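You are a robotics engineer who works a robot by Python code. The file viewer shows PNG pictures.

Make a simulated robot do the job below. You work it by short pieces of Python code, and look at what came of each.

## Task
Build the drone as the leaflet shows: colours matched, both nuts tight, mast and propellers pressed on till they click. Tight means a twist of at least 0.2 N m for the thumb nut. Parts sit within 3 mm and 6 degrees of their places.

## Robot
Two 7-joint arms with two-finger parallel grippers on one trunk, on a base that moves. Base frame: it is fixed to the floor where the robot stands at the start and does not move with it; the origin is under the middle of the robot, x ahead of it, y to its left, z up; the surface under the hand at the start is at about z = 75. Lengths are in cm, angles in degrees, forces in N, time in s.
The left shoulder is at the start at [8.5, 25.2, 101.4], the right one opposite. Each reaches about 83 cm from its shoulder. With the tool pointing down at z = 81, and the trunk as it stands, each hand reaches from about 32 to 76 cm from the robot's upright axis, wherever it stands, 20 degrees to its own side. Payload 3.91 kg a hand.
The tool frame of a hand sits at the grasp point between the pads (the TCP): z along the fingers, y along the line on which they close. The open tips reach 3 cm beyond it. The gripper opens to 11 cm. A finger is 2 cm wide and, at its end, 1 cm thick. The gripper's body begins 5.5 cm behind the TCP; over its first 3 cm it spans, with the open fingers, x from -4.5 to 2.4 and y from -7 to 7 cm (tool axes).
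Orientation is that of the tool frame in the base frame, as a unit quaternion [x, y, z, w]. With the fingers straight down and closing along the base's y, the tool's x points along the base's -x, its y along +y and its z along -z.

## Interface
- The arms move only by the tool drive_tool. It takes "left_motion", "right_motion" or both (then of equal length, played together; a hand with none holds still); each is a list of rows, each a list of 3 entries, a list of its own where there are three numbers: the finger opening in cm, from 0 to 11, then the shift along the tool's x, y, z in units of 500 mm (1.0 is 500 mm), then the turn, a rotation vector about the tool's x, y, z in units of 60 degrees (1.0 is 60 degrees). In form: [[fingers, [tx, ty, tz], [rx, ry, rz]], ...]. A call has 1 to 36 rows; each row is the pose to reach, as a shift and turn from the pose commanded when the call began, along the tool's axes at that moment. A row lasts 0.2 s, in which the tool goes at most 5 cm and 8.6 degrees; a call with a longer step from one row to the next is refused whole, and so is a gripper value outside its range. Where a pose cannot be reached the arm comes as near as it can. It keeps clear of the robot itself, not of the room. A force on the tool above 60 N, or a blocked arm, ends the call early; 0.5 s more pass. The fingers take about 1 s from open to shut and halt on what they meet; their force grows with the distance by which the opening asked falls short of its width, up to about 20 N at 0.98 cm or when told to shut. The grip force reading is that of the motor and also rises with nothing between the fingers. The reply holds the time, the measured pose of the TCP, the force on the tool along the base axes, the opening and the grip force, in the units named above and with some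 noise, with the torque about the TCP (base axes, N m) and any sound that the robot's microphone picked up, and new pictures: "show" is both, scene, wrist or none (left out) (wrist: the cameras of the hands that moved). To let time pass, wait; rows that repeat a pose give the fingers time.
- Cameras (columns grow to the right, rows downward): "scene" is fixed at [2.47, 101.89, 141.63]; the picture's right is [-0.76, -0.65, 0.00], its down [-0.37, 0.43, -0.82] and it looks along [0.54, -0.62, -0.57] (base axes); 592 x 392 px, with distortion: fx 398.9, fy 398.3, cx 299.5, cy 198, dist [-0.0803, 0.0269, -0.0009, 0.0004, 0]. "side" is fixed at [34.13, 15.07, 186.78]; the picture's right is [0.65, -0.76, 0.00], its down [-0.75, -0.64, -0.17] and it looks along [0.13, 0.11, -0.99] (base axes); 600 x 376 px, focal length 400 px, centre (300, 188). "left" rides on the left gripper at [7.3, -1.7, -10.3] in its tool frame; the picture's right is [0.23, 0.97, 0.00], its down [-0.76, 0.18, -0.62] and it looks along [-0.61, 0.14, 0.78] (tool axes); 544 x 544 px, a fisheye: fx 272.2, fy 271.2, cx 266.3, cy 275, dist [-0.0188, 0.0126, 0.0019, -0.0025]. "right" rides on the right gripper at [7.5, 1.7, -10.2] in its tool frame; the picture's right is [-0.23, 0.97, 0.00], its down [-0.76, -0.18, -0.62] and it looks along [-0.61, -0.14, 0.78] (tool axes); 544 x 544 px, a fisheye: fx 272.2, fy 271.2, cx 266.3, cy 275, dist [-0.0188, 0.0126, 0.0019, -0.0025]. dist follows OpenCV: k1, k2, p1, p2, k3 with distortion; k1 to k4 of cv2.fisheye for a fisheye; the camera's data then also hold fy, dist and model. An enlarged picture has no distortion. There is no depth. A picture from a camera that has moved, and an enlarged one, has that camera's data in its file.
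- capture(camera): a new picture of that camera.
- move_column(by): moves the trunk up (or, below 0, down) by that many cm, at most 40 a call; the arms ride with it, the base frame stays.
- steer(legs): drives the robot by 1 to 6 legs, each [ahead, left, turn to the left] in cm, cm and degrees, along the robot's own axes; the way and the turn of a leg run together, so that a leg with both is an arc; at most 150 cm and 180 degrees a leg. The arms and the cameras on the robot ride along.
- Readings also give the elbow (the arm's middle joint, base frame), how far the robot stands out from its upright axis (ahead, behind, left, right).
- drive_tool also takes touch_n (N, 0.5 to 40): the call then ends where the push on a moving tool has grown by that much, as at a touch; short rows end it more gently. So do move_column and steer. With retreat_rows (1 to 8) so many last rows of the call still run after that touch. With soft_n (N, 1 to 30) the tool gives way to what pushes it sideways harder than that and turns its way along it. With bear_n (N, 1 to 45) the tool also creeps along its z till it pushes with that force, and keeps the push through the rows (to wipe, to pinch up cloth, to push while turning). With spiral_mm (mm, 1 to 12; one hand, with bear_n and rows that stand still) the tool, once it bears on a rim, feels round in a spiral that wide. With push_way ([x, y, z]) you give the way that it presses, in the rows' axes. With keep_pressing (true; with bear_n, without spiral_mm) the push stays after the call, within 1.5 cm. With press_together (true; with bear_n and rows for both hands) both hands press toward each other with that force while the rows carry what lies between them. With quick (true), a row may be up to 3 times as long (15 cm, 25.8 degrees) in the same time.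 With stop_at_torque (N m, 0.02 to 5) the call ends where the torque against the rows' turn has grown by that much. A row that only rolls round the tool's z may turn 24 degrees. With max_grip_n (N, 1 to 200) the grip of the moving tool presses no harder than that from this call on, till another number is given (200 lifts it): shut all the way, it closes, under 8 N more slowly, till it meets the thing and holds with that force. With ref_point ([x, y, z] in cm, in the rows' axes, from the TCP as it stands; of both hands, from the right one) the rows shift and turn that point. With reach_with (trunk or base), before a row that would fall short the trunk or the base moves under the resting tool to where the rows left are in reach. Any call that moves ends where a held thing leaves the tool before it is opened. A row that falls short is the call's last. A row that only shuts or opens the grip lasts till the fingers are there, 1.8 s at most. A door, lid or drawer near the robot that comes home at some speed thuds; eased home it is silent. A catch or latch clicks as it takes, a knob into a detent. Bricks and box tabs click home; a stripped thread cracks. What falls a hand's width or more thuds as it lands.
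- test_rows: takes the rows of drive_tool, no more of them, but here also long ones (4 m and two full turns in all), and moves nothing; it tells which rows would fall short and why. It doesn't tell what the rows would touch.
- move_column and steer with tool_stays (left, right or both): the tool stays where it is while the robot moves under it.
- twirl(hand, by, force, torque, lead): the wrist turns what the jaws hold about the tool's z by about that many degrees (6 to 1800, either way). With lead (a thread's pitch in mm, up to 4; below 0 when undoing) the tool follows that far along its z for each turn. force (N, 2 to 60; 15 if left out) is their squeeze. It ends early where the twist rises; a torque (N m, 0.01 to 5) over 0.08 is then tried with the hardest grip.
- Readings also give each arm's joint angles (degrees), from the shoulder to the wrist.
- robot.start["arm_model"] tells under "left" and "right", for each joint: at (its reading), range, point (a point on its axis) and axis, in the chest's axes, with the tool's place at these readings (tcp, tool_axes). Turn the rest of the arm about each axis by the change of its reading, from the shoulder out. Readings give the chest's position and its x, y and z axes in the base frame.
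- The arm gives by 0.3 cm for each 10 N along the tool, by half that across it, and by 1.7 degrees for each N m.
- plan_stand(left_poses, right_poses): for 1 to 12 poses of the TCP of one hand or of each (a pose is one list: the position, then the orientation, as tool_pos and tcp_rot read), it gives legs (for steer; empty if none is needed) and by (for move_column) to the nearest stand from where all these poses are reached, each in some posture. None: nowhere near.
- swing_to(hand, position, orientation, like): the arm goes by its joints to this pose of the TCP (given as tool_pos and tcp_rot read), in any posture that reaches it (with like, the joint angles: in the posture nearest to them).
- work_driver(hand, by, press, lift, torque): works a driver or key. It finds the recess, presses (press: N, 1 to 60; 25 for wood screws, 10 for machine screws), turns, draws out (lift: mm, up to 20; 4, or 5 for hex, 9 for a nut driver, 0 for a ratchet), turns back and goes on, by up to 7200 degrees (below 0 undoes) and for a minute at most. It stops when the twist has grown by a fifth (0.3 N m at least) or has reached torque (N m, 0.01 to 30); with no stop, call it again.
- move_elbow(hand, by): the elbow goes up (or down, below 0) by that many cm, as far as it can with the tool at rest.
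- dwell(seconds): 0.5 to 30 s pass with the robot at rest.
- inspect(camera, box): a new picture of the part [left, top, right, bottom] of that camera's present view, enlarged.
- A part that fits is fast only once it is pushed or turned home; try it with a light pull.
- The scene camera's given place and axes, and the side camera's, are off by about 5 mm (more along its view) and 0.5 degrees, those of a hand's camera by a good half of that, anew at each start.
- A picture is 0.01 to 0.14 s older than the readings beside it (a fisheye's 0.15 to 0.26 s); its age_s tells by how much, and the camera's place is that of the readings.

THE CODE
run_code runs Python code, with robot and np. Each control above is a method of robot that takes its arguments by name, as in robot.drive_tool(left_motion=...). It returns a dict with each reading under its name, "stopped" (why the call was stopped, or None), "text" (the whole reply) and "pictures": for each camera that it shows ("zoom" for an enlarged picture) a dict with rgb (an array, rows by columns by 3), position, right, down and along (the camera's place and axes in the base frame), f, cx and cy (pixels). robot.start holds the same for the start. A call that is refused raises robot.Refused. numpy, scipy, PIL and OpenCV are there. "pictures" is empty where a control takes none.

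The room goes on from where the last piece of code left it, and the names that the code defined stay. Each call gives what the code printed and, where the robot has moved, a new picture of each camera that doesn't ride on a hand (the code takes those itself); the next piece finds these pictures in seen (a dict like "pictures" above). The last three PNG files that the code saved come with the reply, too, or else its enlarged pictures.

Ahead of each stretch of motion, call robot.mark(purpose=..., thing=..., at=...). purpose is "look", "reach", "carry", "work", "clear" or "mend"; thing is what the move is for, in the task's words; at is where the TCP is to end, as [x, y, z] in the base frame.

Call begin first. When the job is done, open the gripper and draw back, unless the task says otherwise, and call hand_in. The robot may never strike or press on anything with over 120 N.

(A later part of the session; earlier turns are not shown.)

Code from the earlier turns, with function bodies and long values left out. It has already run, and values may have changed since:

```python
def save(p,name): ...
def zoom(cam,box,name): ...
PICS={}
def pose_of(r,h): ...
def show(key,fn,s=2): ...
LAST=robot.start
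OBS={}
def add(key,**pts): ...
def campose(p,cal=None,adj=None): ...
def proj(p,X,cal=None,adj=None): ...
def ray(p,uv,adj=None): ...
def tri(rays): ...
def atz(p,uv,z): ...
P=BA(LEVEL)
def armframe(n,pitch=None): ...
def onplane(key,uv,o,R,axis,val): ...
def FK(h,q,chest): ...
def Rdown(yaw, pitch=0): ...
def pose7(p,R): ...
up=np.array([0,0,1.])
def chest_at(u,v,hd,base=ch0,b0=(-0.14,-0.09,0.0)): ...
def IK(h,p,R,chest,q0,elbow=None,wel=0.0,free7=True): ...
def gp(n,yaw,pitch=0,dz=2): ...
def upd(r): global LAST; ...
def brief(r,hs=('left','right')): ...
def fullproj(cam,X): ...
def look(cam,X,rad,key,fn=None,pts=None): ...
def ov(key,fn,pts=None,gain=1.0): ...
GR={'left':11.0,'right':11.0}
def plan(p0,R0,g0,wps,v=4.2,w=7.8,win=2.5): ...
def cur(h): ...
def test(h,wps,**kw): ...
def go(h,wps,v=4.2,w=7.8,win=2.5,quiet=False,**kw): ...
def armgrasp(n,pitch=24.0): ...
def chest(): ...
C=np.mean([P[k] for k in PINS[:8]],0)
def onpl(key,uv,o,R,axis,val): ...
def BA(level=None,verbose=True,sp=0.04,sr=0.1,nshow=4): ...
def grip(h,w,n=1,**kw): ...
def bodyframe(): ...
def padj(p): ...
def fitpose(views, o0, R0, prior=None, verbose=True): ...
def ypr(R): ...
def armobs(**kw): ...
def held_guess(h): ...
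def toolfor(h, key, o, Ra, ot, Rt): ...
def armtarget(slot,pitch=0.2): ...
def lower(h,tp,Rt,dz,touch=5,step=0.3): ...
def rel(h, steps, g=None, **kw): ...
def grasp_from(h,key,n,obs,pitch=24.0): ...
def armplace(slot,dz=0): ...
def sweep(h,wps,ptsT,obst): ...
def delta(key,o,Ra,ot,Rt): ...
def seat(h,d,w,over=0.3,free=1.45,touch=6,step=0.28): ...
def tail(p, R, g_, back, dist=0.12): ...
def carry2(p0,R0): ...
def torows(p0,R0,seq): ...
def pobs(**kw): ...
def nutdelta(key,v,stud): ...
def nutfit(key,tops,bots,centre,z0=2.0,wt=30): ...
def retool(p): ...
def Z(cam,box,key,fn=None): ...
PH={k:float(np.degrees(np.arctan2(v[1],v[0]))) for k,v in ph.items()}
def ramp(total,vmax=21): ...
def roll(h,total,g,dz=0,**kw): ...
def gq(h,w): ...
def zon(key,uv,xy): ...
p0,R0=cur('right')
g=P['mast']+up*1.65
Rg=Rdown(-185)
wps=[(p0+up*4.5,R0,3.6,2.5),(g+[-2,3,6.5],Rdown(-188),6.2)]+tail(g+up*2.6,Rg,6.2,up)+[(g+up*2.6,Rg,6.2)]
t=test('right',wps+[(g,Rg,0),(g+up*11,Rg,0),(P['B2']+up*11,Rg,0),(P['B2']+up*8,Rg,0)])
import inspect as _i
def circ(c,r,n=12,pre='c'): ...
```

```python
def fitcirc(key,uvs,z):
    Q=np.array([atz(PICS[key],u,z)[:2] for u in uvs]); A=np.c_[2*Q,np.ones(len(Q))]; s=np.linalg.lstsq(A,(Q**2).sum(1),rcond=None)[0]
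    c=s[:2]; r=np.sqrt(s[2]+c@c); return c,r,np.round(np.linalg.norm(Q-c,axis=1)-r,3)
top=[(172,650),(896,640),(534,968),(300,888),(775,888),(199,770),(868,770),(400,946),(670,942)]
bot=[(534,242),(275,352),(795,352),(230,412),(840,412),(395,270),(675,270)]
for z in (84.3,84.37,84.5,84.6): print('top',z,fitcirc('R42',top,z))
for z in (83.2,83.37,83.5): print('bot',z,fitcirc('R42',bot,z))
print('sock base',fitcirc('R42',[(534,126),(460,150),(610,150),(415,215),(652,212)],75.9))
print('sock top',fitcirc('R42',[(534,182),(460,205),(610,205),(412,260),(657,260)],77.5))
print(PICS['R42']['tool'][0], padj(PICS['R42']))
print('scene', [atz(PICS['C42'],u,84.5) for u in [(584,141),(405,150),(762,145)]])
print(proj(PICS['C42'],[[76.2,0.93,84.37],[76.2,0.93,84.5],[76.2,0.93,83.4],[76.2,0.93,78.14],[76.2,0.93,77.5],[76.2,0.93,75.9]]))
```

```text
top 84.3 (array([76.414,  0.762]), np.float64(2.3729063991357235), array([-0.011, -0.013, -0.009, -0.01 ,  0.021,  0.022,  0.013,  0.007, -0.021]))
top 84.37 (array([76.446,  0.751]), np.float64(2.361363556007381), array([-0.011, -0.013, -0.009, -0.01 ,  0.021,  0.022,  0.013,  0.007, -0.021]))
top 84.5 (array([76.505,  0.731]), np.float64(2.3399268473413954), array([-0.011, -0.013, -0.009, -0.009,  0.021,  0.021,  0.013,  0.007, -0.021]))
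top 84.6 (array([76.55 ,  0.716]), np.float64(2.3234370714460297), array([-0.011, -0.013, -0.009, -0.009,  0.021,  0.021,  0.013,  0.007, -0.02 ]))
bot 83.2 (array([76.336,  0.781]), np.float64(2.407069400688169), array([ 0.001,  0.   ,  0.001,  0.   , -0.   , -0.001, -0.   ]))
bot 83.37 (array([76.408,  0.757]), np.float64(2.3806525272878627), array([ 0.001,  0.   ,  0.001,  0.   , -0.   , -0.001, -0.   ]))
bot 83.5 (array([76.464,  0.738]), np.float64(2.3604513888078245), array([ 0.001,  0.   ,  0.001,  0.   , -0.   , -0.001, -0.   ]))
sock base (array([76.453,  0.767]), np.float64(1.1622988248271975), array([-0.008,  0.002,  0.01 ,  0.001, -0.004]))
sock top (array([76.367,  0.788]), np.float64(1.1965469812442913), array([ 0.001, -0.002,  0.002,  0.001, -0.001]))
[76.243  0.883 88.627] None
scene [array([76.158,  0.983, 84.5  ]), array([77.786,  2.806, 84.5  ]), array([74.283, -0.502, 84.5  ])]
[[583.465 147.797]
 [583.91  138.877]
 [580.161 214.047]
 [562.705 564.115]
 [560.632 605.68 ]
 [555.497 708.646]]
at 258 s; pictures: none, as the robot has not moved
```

```python
mc=np.array([76.41,0.765,84.35]); d=mc+up*0.6-PICS['R42']['tool'][0]; print(d)
p0,R0=cur('right')
print(test('right',[(p0+d,R0,6.2),(p0+d+up*11,R0,6.2),(P['B2']+up*11,R0,6.2),(P['B2']+up*6.8,R0,6.2)]))
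robot.mark(purpose='reach',thing='mast',at=[float(x) for x in p0+d])
dxy=np.array([d[0],d[1],0]); Z3=np.zeros(3)
r=rel('right',[(dxy*0.7+up*d[2]*0.2,Z3,6.2),(dxy+up*d[2]*0.55,Z3,6.0),(dxy+up*d[2]*0.88,Z3,5.8),(d,Z3,5.6)])
r=grip('right',0.0)
look('right',[mc,mc-up*8.4],2.6,'R43','a.png',{'m':mc})
look('scene',[mc,mc-up*8.4],3,'C43','b.png',{'m':mc})
```

```text
[ 0.167 -0.118 -3.677]
18 rows: every row is in reach
{'stopped': None, 'text': 'every row is in reach', 'every row is in reach': '', 'pictures': {}}
right pos [76.51  0.89 85.  ] yaw 175.07 z [-0.002 -0.004 -1.   ] w 5.57 gf 0.0 F [0.4, 0.2, -0.2] T [0.01, 0.01, 0.03] 
   q [126.0, 33.3, -82.5, 44.4, -95.4, 96.0, 31.1] elbow [47.44, -9.81, 101.28]
t 259.4 stopped None ["right joints allow a turn about the tool's z of: [140.0, -200.0]"]
   moved [ 0.37 -0.12 -3.71]
right pos [76.46  0.88 85.  ] yaw 175.07 z [-0.002 -0.004 -1.   ] w 4.63 gf 20.3 F [0.6, 0.2, -0.2] T [0.02, -0.01, -0.02] 
   q [126.0, 33.5, -82.4, 44.7, -95.4, 96.0, 31.3] elbow [47.5, -10.07, 101.33]
t 260.5 stopped None ["right joints allow a turn about the tool's z of: [140.0, -200.0]"]
R43 {'m': (516, 741)}
C43 {'m': (590, 118)}
at 261 s; pictures: scene, side, a.png, b.png
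```

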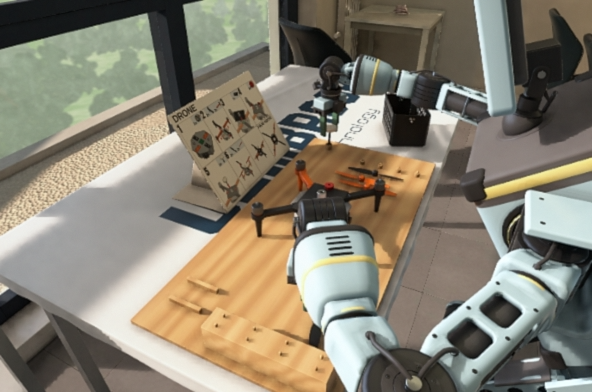

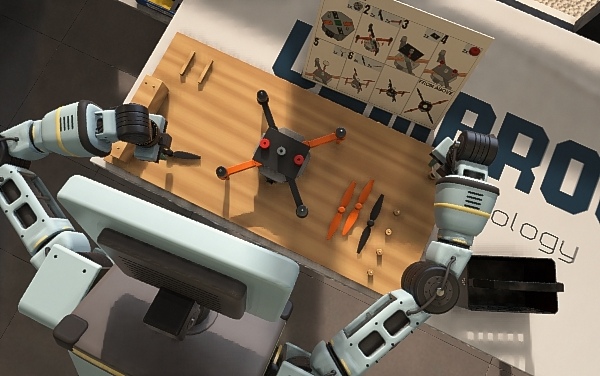

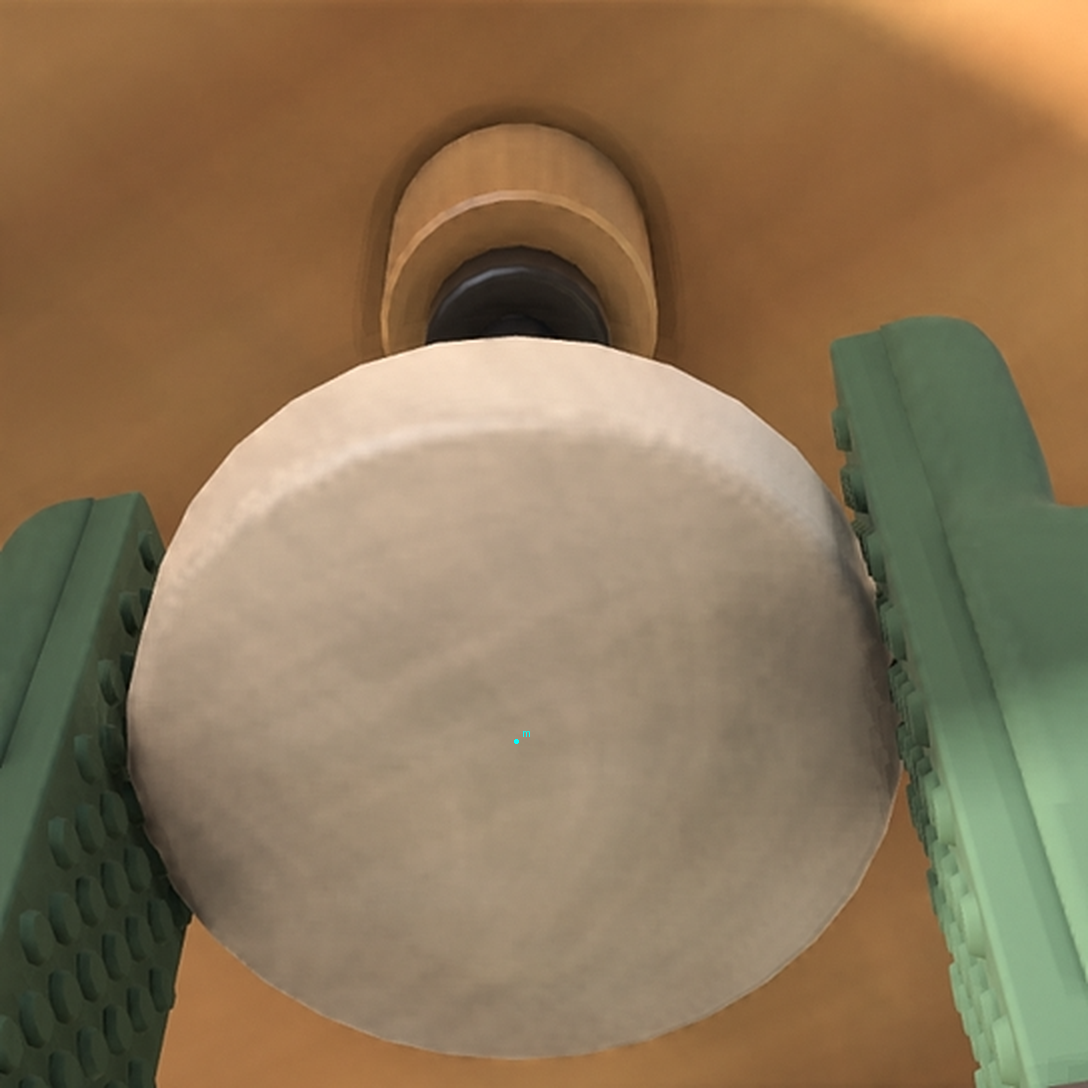

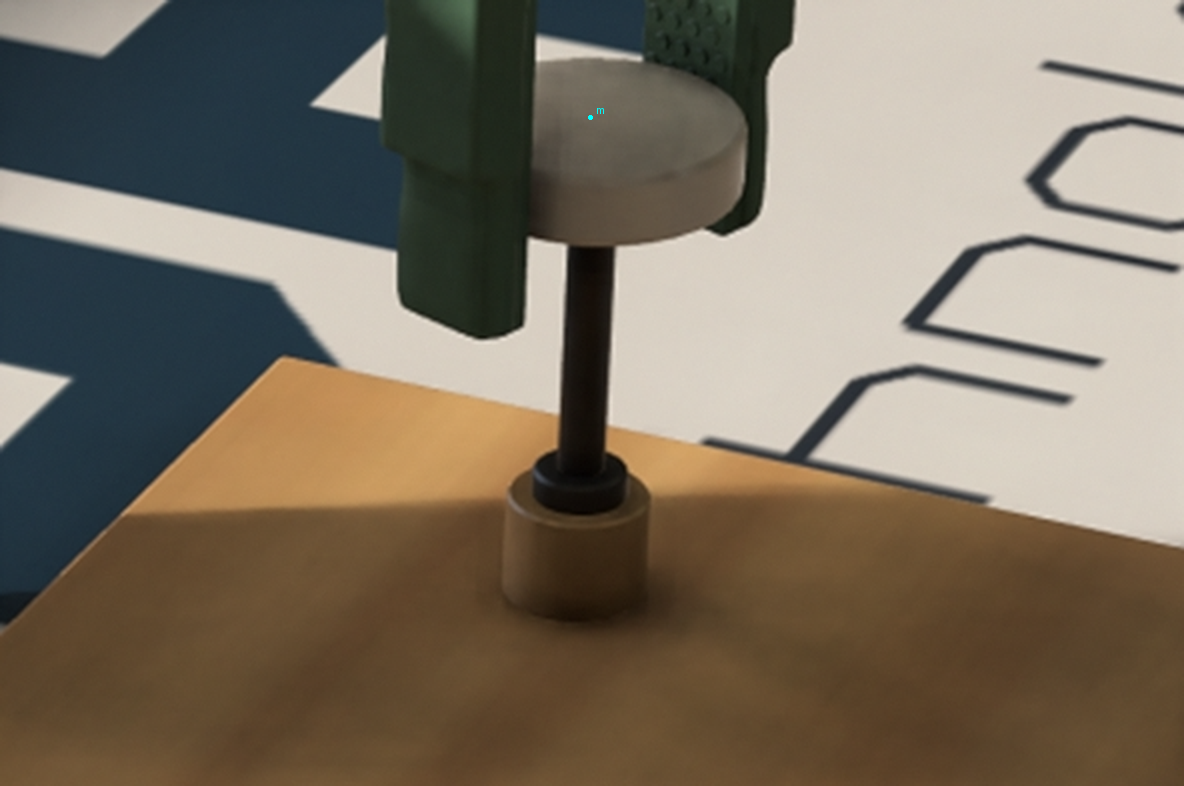

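```python
p0,R0=cur('right'); Rm=Rdown(-135)
tgt=P['B2']+up*9.7
wps=[(p0+up*1.0,R0,0.,1.2),(p0+up*3.6,R0,0.,2.2),(p0+np.array([-3,4.5,11]),Rdown(-178),0.),(tgt+np.array([2.0,-2.9,1.6]),Rdown(-138),0.),(tgt+up*0.9,Rm,0.,2.5)]+tail(tgt,Rm,0.,up)+[(tgt,Rm,0.)]
print(test('right',wps)['text'])
seq=plan(p0,R0,0.,wps); print(np.round([s[0] for s in seq],2))
```

```text
18 rows: every row is in reach
every row is in reach
[[76.46  0.88 85.25]
 [76.46  0.88 86.2 ]
 [76.2   1.26 88.22]
 [75.4   2.47 91.09]
 [74.01  4.53 93.97]
 [72.11  7.29 95.73]
 [69.8  10.57 96.24]
 [67.43 13.93 96.4 ]
 [65.01 17.35 96.56]
 [62.58 20.78 96.72]
 [60.21 24.14 96.87]
 [57.79 27.57 97.03]
 [55.47 30.87 97.13]
 [53.59 33.55 96.96]
 [52.46 35.18 96.38]
 [52.03 35.8  95.88]
 [52.01 35.83 95.69]
 [52.01 35.83 95.68]]
at 261 s; pictures: scene, side
```

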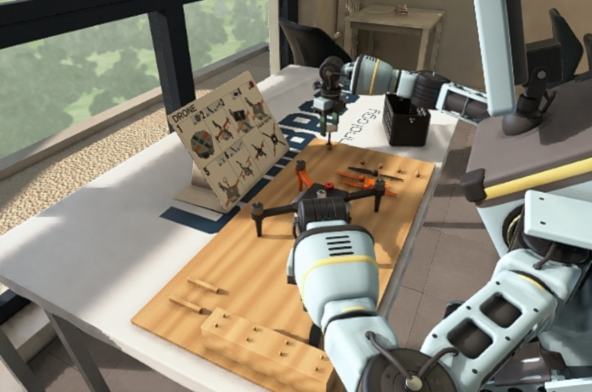

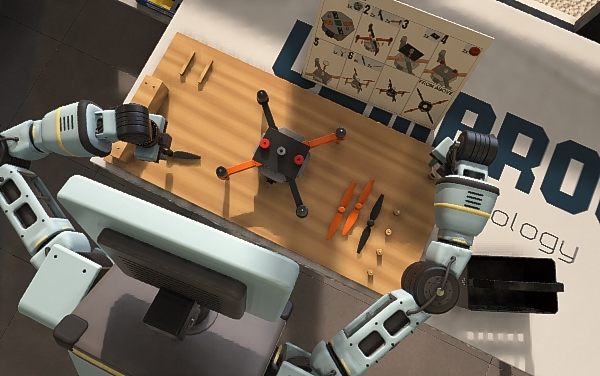

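```python
wps=[(p0+up*1.0,R0,0.,1.2),(p0+up*6.0,R0,0.,2.2),(p0+np.array([-3,4.5,11.3]),Rdown(-178),0.),(tgt+np.array([2.0,-2.9,1.6]),Rdown(-138),0.),(tgt+up*0.9,Rm,0.,2.5)]+tail(tgt,Rm,0.,up)+[(tgt,Rm,0.)]
robot.mark(purpose='carry',thing='mast',at=[float(x) for x in P['B2']+up*7.45])
r=go('right',wps)
B=P['B2']
look('right',[B+up*2,B-up*1],1.8,'R44','a.png',{'B':B})
look('scene',[B+up*3,B-up*1],2.2,'C44','b.png',{'B':B})
look('left',[B+up*8,B-up*1],2.5,'L44','c.png',{'B':B})
```

```text
right pos [51.89 35.82 95.7 ] yaw -134.82 z [-0.003  0.003 -1.   ] w 4.63 gf 20.1 F [-0.6, 0.0, -0.2] T [0.0, 0.02, -0.01] 
   q [140.4, 5.6, -85.6, 73.6, -77.1, 99.5, 39.8] elbow [46.18, 5.96, 108.97]
t 264.4 stopped None ["right joints allow a turn about the tool's z of: [150.0, -210.0]"]
   off aim [-0.12  -0.007  0.021] [0.168 0.194 0.178]
R44 {'B': (539, 411)}
C44 {'B': (570, 417)}
L44 {'B': (589, 194)}
at 264 s; pictures: scene, side, a.png, b.png, c.png
```

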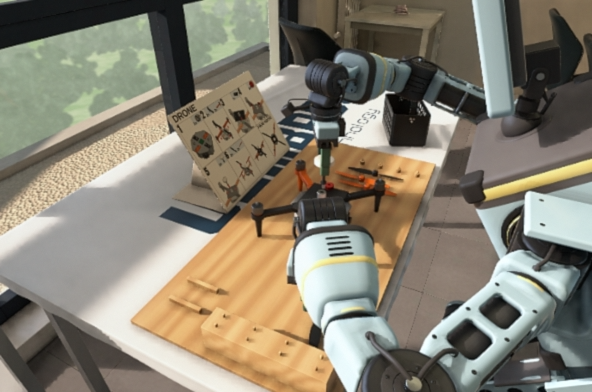

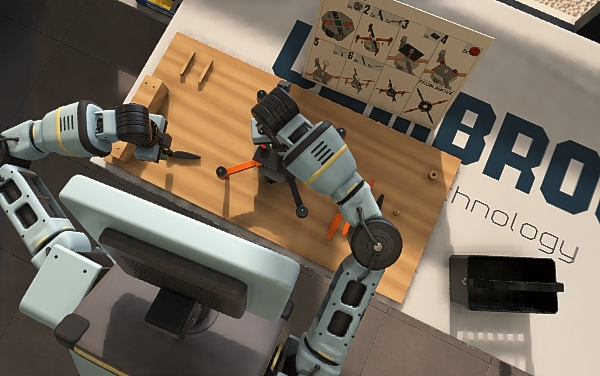

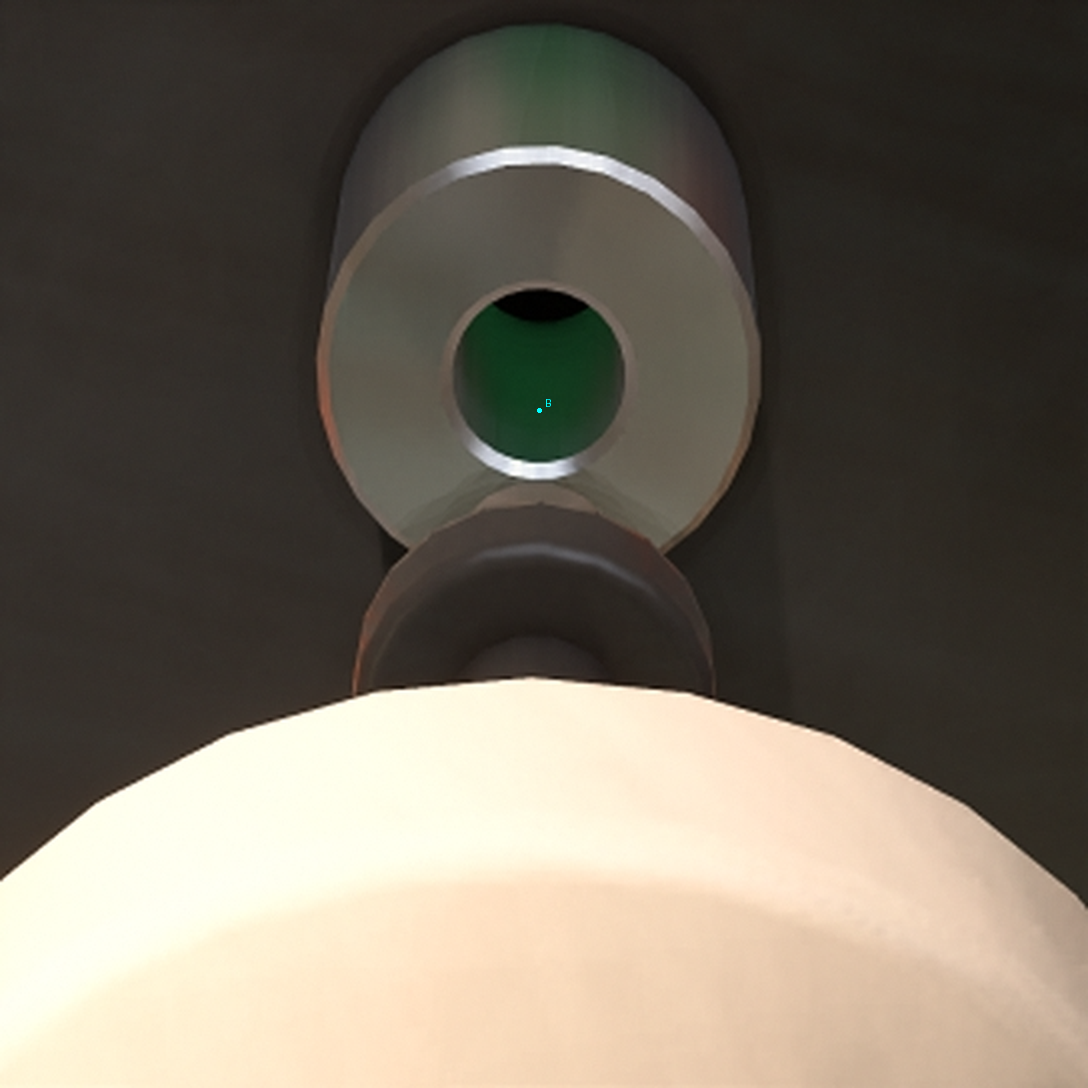

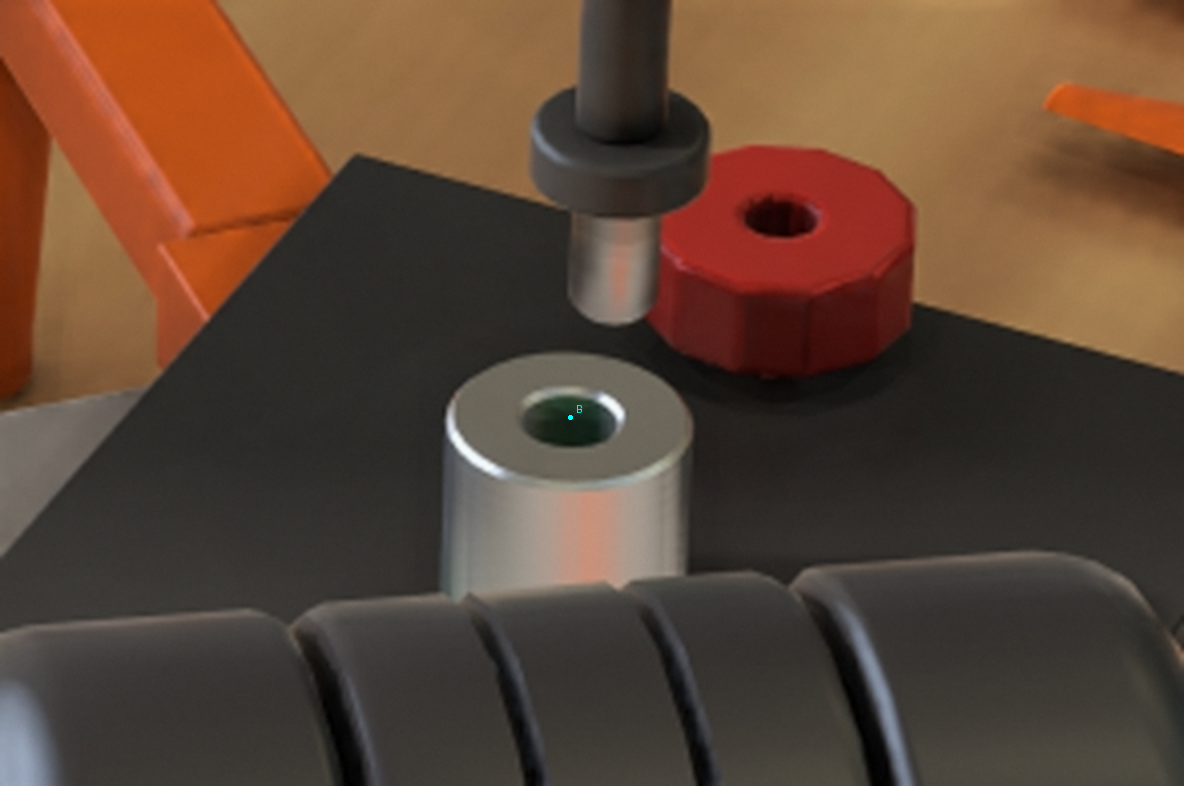

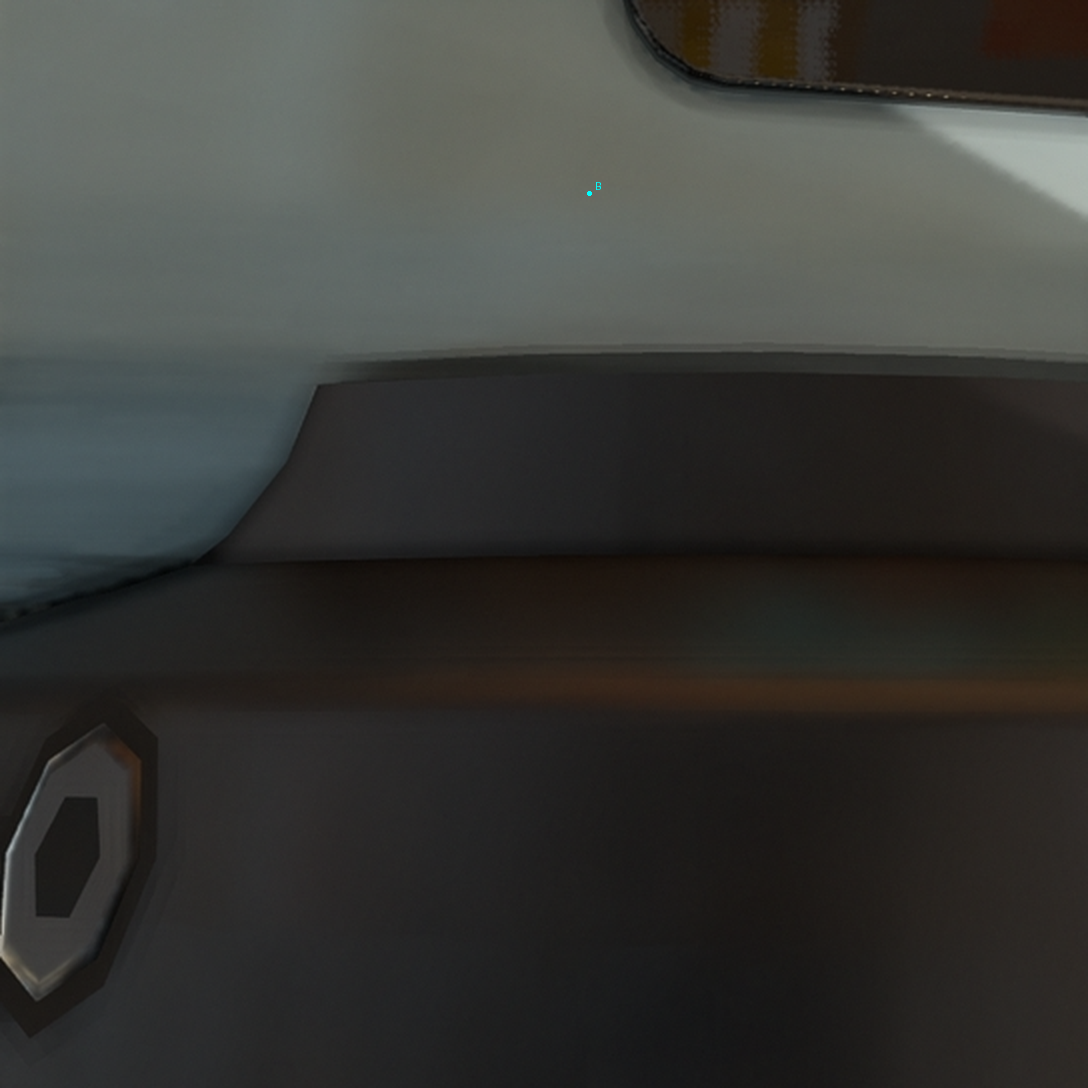

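```python
pR,pC=PICS['R44'],PICS['C44']
def lateral(p,uvA,XA,uvB,XB):
    # returns unit horizontal normal n of the view, and n.(B-A) when A, B lie at heights XA, XB
    a=atz(p,uvA,XA); b=atz(p,uvB,XB); c=campose(p,None,None)[0]
    t=(b-c)[:2]; t/=np.linalg.norm(t); n=np.array([-t[1],t[0]]); return n,n@(b-a)[:2],t@(b-a)[:2]
for zt in (87.2,87.3,87.4):
    print(zt,lateral(pC,(613,301),zt,(570.5,417),85.98))
print('collar',lateral(pC,(620.5,168),88.45,(570.5,417),85.98))
print('hand collar',lateral(pR,(535.5,690),88.6,(540,372),85.98), 'peg',lateral(pR,(538,565),87.3,(540,372),85.98))
print(fitcirc('R44',[(318,372),(761,372),(540,144),(385,212),(696,212),(381,522),(700,520)],85.95))
for z in (88.2,88.3,88.45): print(z,fitcirc('R44',[(540,503),(406,557),(665,555),(362,630),(708,630),(465,522),(612,519)],z))
print(pR['tool'])
```

```text
87.2 (array([0.797, 0.604]), np.float64(0.33246597173599984), np.float64(-0.04648274298689519))
87.3 (array([0.797, 0.604]), np.float64(0.3318507078455965), np.float64(0.10688830681123884))
87.4 (array([0.797, 0.604]), np.float64(0.33123544395521876), np.float64(0.2602593566093744))
collar (array([0.797, 0.604]), np.float64(0.3478629235777049), np.float64(-0.27484120327198724))
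hand collar (array([ 0.499, -0.866]), np.float64(-0.026175898916194422), np.float64(-0.503519549479687)) peg (array([ 0.499, -0.866]), np.float64(-0.020165176870975056), np.float64(-0.44436622531794884))
(array([52.148, 35.911]), np.float64(1.075076628794213), array([ 0.005,  0.002,  0.008, -0.011, -0.001,  0.002, -0.004]))
88.2 (array([51.64 , 35.581]), np.float64(0.8143305709580481), array([ 0.005,  0.001,  0.005,  0.006, -0.006, -0.016,  0.006]))
88.3 (array([51.677, 35.603]), np.float64(0.8097085920027661), array([ 0.005,  0.001,  0.005,  0.006, -0.006, -0.016,  0.006]))
88.45 (array([51.731, 35.635]), np.float64(0.8027756235698462), array([ 0.005,  0.001,  0.005,  0.005, -0.006, -0.016,  0.006]))
(array([51.966, 35.739, 95.758]), array([[ 0.706,  0.708, -0.003],
       [ 0.708, -0.706,  0.002],
       [-0.001, -0.004, -1.   ]]))
at 264 s; pictures: none, as the robot has not moved
```

```python
robot.mark(purpose='work',thing='mast',at=[52.2,36.0,93.05])
Z3=np.zeros(3)
F0=np.array(LAST['right_ft_force'])
r=seat('right',np.array([0.285,0.19,-2.66]),Z3,over=0.25,free=1.9,touch=6,step=0.3)
print(r['text'])
look('right',[B+up*2,B-up*1],1.8,'R45','a.png',{'B':B})
look('scene',[B+up*3,B-up*1],2.2,'C45','b.png',{'B':B})
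```

```text
right pos [52.22 35.98 93.18] yaw -134.82 z [ 0.002 -0.004 -1.   ] w 4.63 gf 19.9 F [-0.8, 1.8, -0.3] T [-0.08, -0.12, -0.01] 
   q [138.3, 5.7, -87.0, 74.6, -79.0, 97.4, 40.1] elbow [46.42, 5.81, 107.78]
t 267.1 stopped stopped in row 10 (right hand): the force on the tool changed by as much as was asked; the commanded pose now lies on the row's line, as far along as the tool got ["right joints allow a turn about the tool's z of: [130.0, -210.0]", 'heard: snap', "stopped in row 10 (right hand): the force on the tool changed by as much as was asked; the commanded pose now lies on the row's line, as far along as the tool got"]
   moved [ 0.33  0.16 -2.52]
t: 267.1
left_tool_pos: [32.4, 61.04, 83.18]
left_tcp_rot: [0.486, 0.874, -0.002, 0.0]
left_ft_force: [-0.5, 0.2, 0.1]
left_ft_torque: [-0.01, 0.0, -0.01]
left_width: 3.67
left_finger_force: 0.0
left_joint angles: [124.9, 70.2, -85.4, 126.9, 92.4, -93.3, -16.8]
left_elbow: [7.6, 79.18, 100.42]
right_tool_pos: [52.22, 35.98, 93.18]
right_tcp_rot: [0.923, 0.384, 0.0, 0.002]
right_ft_force: [-0.8, 1.8, -0.3]
right_ft_torque: [-0.08, -0.12, -0.01]
right_width: 4.63
right_finger_force: 19.9
right_joint angles: [138.3, 5.7, -87.0, 74.6, -79.0, 97.4, 40.1]
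right_elbow: [46.42, 5.81, 107.78]
right joints allow a turn about the tool's z of: [130.0, -210.0]
trunk travel left (down, up): [-26.2, 25.3]
robot x, y, heading: [0.28, 19.86, 15.5]
stands out: [64.2, 32.0, 62.3, 32.0]
chest position: [7.05, 21.59, 101.41]
chest axes: [[0.7843, 0.2145, -0.5821], [-0.2639, 0.9645, -0.0001], [0.5614, 0.1537, 0.8131]]
heard: snap
stopped in row 10 (right hand): the force on the tool changed by as much as was asked; the commanded pose now lies on the row's line, as far along as the tool got
R45 {'B': (542, 417)}
C45 {'B': (570, 417)}
at 267 s; pictures: scene, side, a.png, b.png
```

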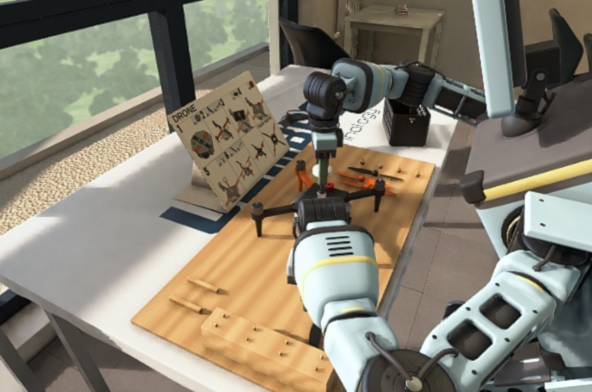

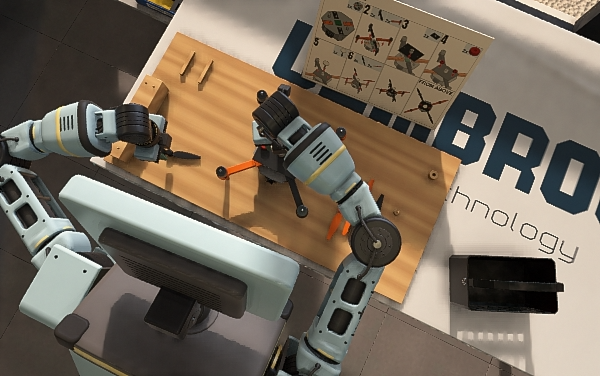

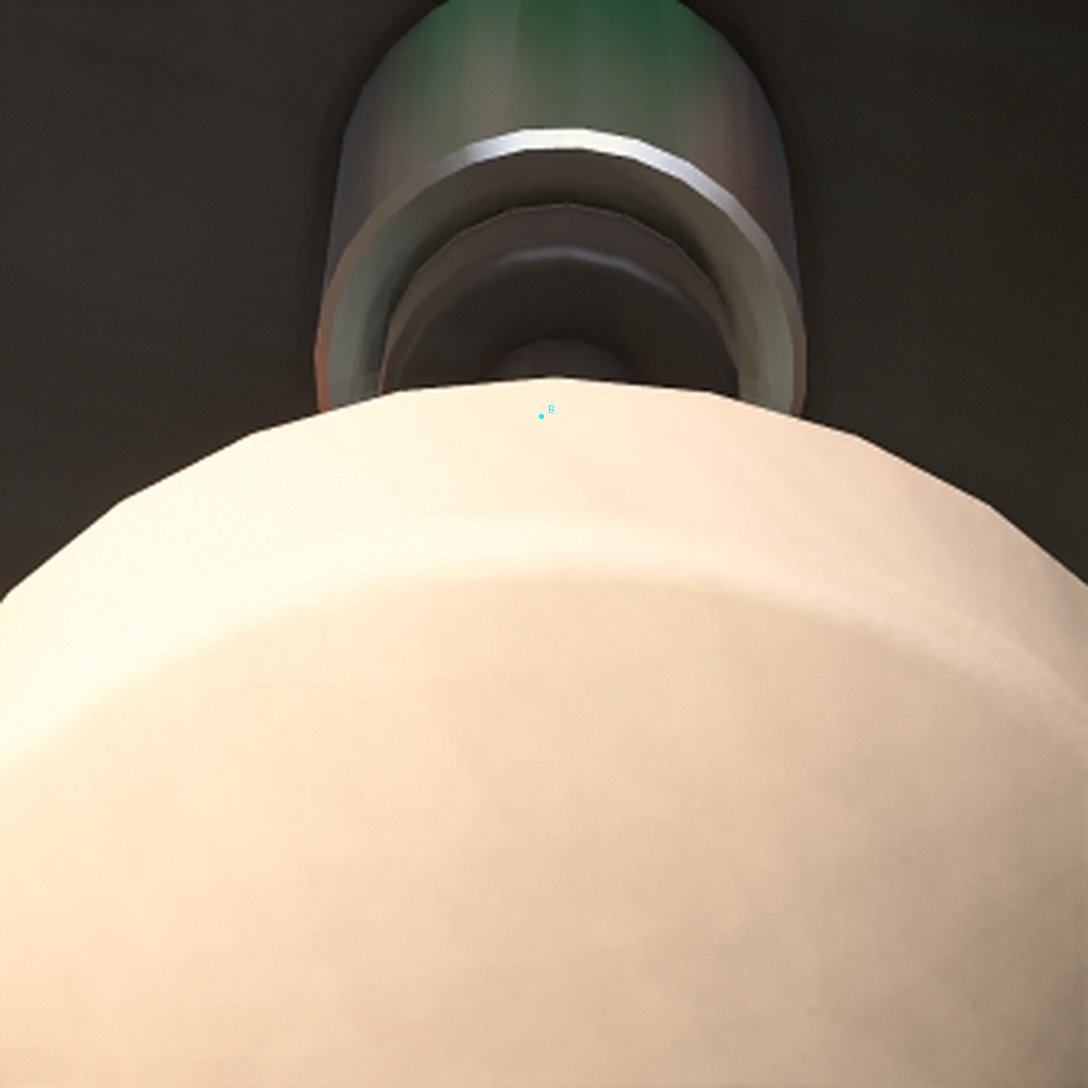

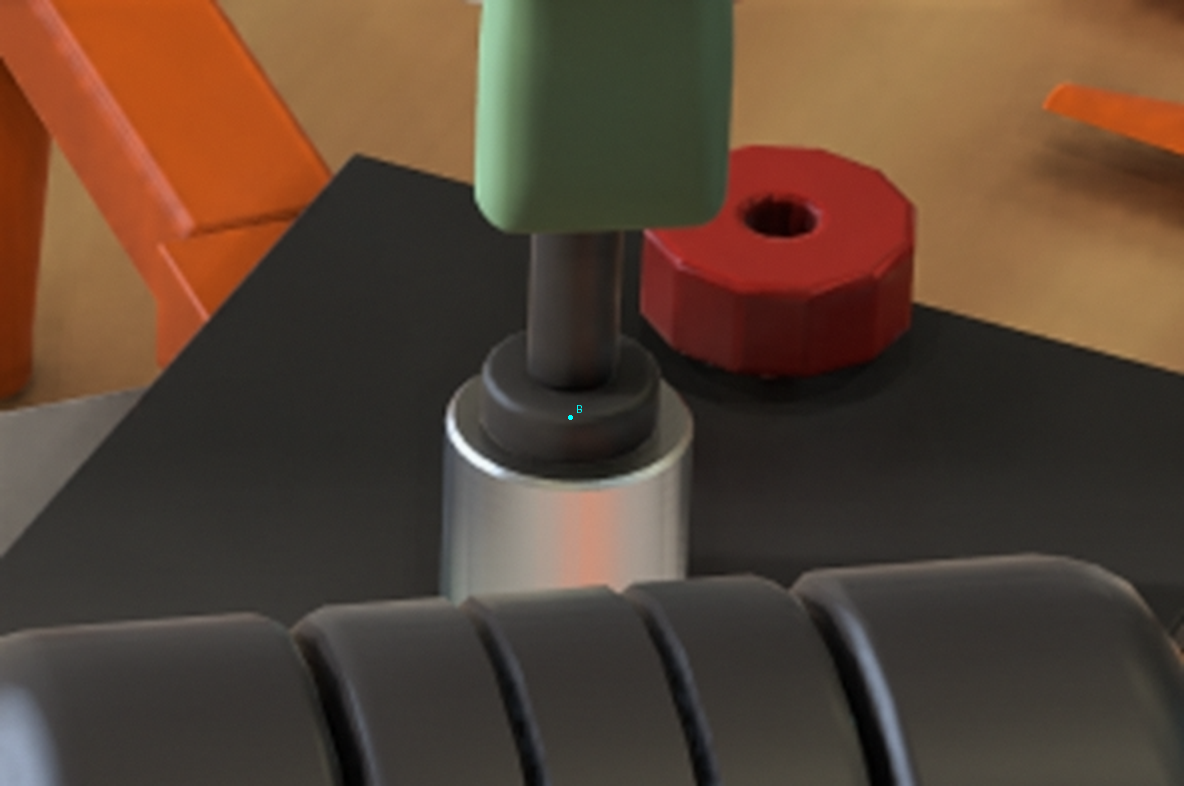

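```python
r=rel('right',[(up*0.12,Z3)]*4)
print([l for l in r['text'].split('\n') if 'mean' in l or 'heard' in l])
look('scene',[B+up*3,B-up*1],2.2,'C46','b.png',{'B':B})
```

```text
right pos [52.22 35.98 93.18] yaw -134.82 z [ 0.002 -0.004 -1.   ] w 4.63 gf 20.0 F [-1.2, 1.0, -2.4] T [-0.12, -0.12, -0.01] 
   q [138.3, 5.7, -87.0, 74.6, -79.0, 97.4, 40.1] elbow [46.93, 5.98, 107.68]
t 267.9 stopped None ["right joints allow a turn about the tool's z of: [130.0, -210.0]"]
   moved [0. 0. 0.]
['left_mean force: [0.11, 0.24, 0.2]', 'right_mean force: [-1.13, 0.5, -2.74]']
C46 {'B': (570, 417)}
at 268 s; pictures: scene, side, b.png
```

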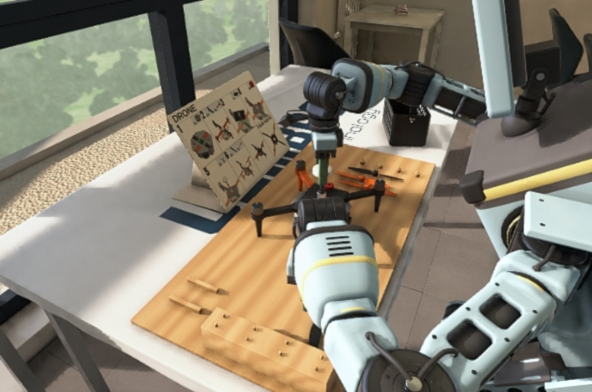

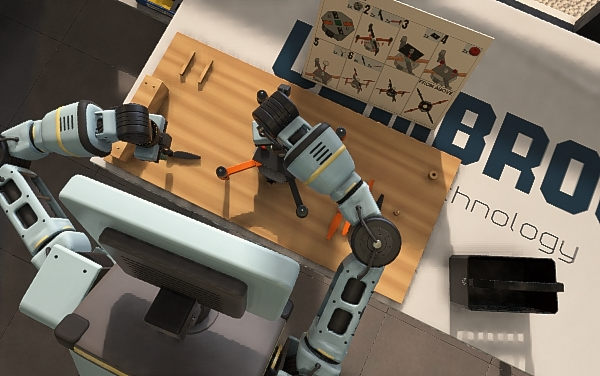

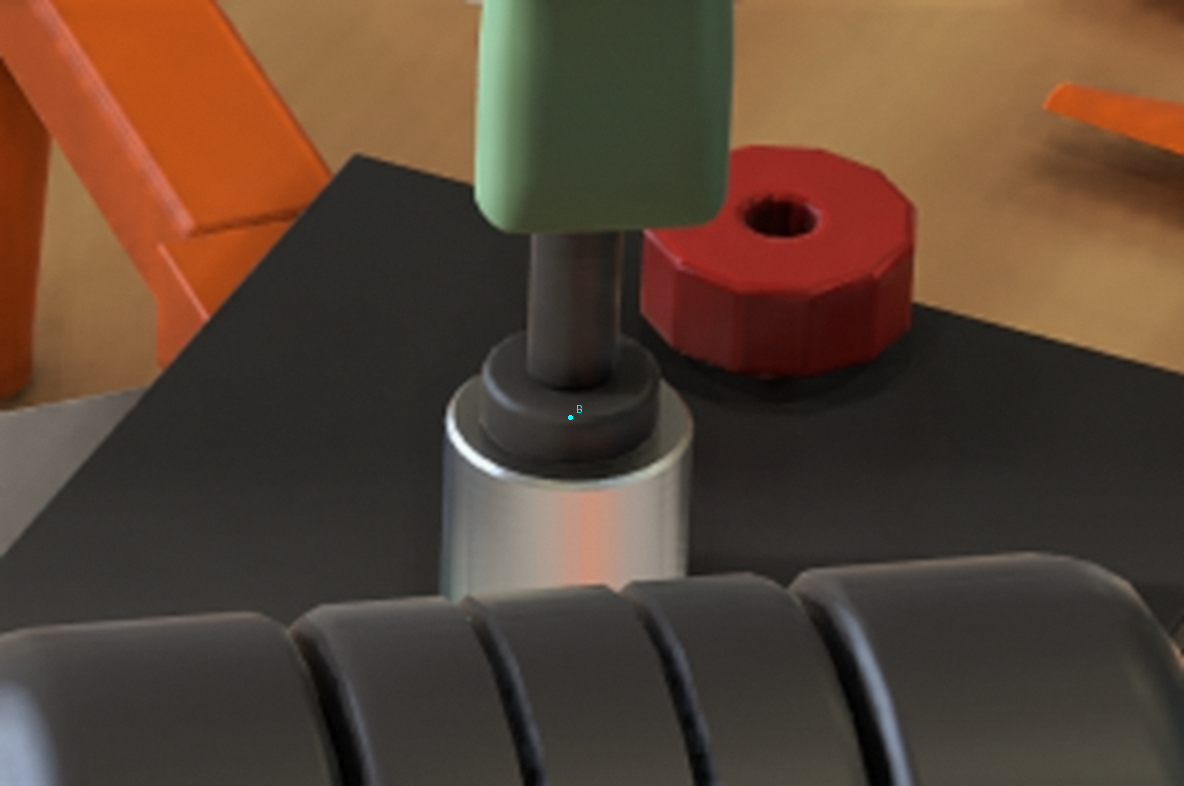

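```python
print(PH, P['p2'],P['p3'],P['p4'],P['p1'])
p0,R0=cur('right'); Rg=Rdown(15.6-180)
hov=P['p2']+up*4.7
wps=[(p0+up*5.0,R0,6.3,3.0),(p0+np.array([0,-6,5.0]),Rdown(-143),5.5),(hov+np.array([0.6,0.8,6.5]),Rdown(-162),3.0),(hov+up*1.5,Rg,2.8)]+tail(hov,Rg,2.8,up)+[(hov,Rg,2.8)]
GR['right']=6.3
print(test('right',wps)['text']); print(np.round([list(s[0])+[s[2]] for s in plan(p0,R0,6.3,wps)],2)); GR['right']=0.
# check reach of the later poses
ON=np.array([37.8,43.9,88.3]);
for nm,X,y in [('ON',ON,-209.6),('OF',np.array([66.5,27.5,88.3]),-209.6),('BN',np.array([43.9,21.4,88.3]),-119.6)]:
    GR['right']=6.3; print(nm,test('right',wps[:4]+[(hov+up*10,Rg,2.8),(X+up*3,Rdown(y),2.8),(X,Rdown(y),2.8)])['text']); GR['right']=0.
```

```text
{'p1': -58.47313242401063, 'p2': 15.605688665505891, 'p3': 11.52933111038887, 'p4': 16.513802864305003} [51.846 13.999 77.585] [55.651 10.968 77.582] [54.31   5.623 77.582] [32.573 61.118 77.596]
14 rows: every row is in reach
every row is in reach
[[52.22 35.98 93.69  6.3 ]
 [52.22 35.95 95.23  6.3 ]
 [52.22 34.94 97.03  6.16]
 [52.22 32.49 97.89  5.83]
 [52.25 29.04 97.13  5.32]
 [52.29 25.57 95.45  4.77]
 [52.33 22.29 93.42  4.23]
 [52.38 18.93 91.34  3.68]
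 [52.32 16.24 88.91  3.23]
 [52.12 14.58 85.97  2.93]
 [51.92 14.09 83.58  2.82]
 [51.85 14.   82.44  2.8 ]
 [51.85 14.   82.3   2.8 ]
 [51.85 14.   82.28  2.8 ]]
22 rows: every row is in reach
ON every row is in reach
20 rows: every row is in reach
OF every row is in reach
20 rows: every row is in reach
BN every row is in reach
at 268 s; pictures: scene, side
```

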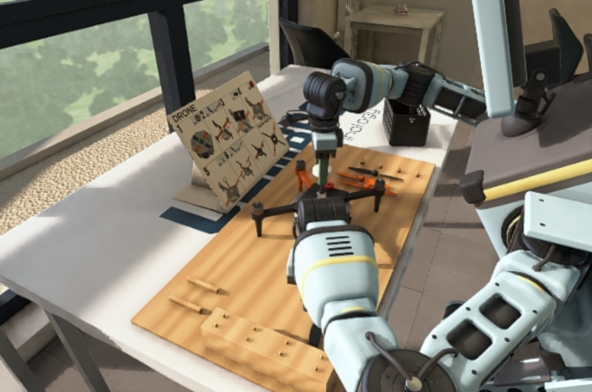

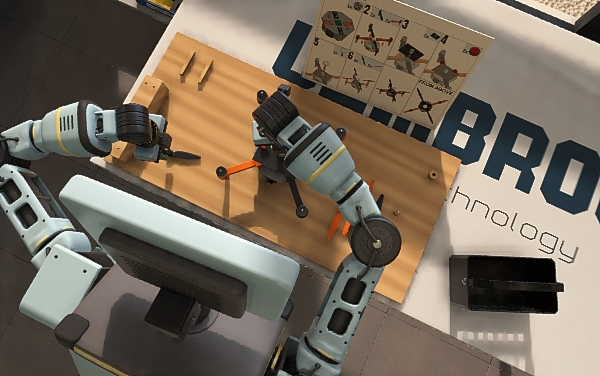

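```python
robot.mark(purpose='clear',thing='mast',at=[float(x) for x in p0+up*5.5])
r=gq('right',6.3); print(r['right_width'],r['stopped'],[l for l in r['text'].split('\n') if 'heard' in l])
p0,R0=cur('right')
wps=[(p0+up*5.6,R0,6.3,3.0),(p0+np.array([0,-6,5.4]),Rdown(-143),5.5),(hov+np.array([0.6,0.8,6.5]),Rdown(-162),3.0),(hov+up*1.5,Rg,2.8)]+tail(hov,Rg,2.8,up)+[(hov,Rg,2.8)]
robot.mark(purpose='reach',thing='orange propeller',at=[float(x) for x in P['p2']+up*1.6])
r=go('right',wps)
look('right',[P['p2']],3.5,'R47','a.png',['p2','p3'])
look('left',[P['p1']],3.5,'L47','b.png',['p1'])
look('side',[np.array([52,36,85.])],19,'S47','c.png',['p1','p2','p3','p4','B2'])
```

```text
6.34 None []
right pos [51.71 14.12 82.07] yaw -164.37 z [-0.001  0.01  -1.   ] w 2.84 gf 0.2 F [0.0, -0.1, -0.4] T [0.04, -0.03, 0.0] 
   q [129.3, 45.3, -92.5, 114.0, -87.5, 88.4, 68.3] elbow [45.45, -16.57, 101.51]
t 271.5 stopped None ["right joints allow a turn about the tool's z of: [100.0, -240.0]"]
   off aim [-0.136  0.121 -0.215] [0.567 0.078 0.028]
R47 {'p2': (527, 567)}
L47 {'p1': (492, 658)}
S47 {'B2': (569, 368)}
at 272 s; pictures: scene, side, a.png, b.png, c.png
```

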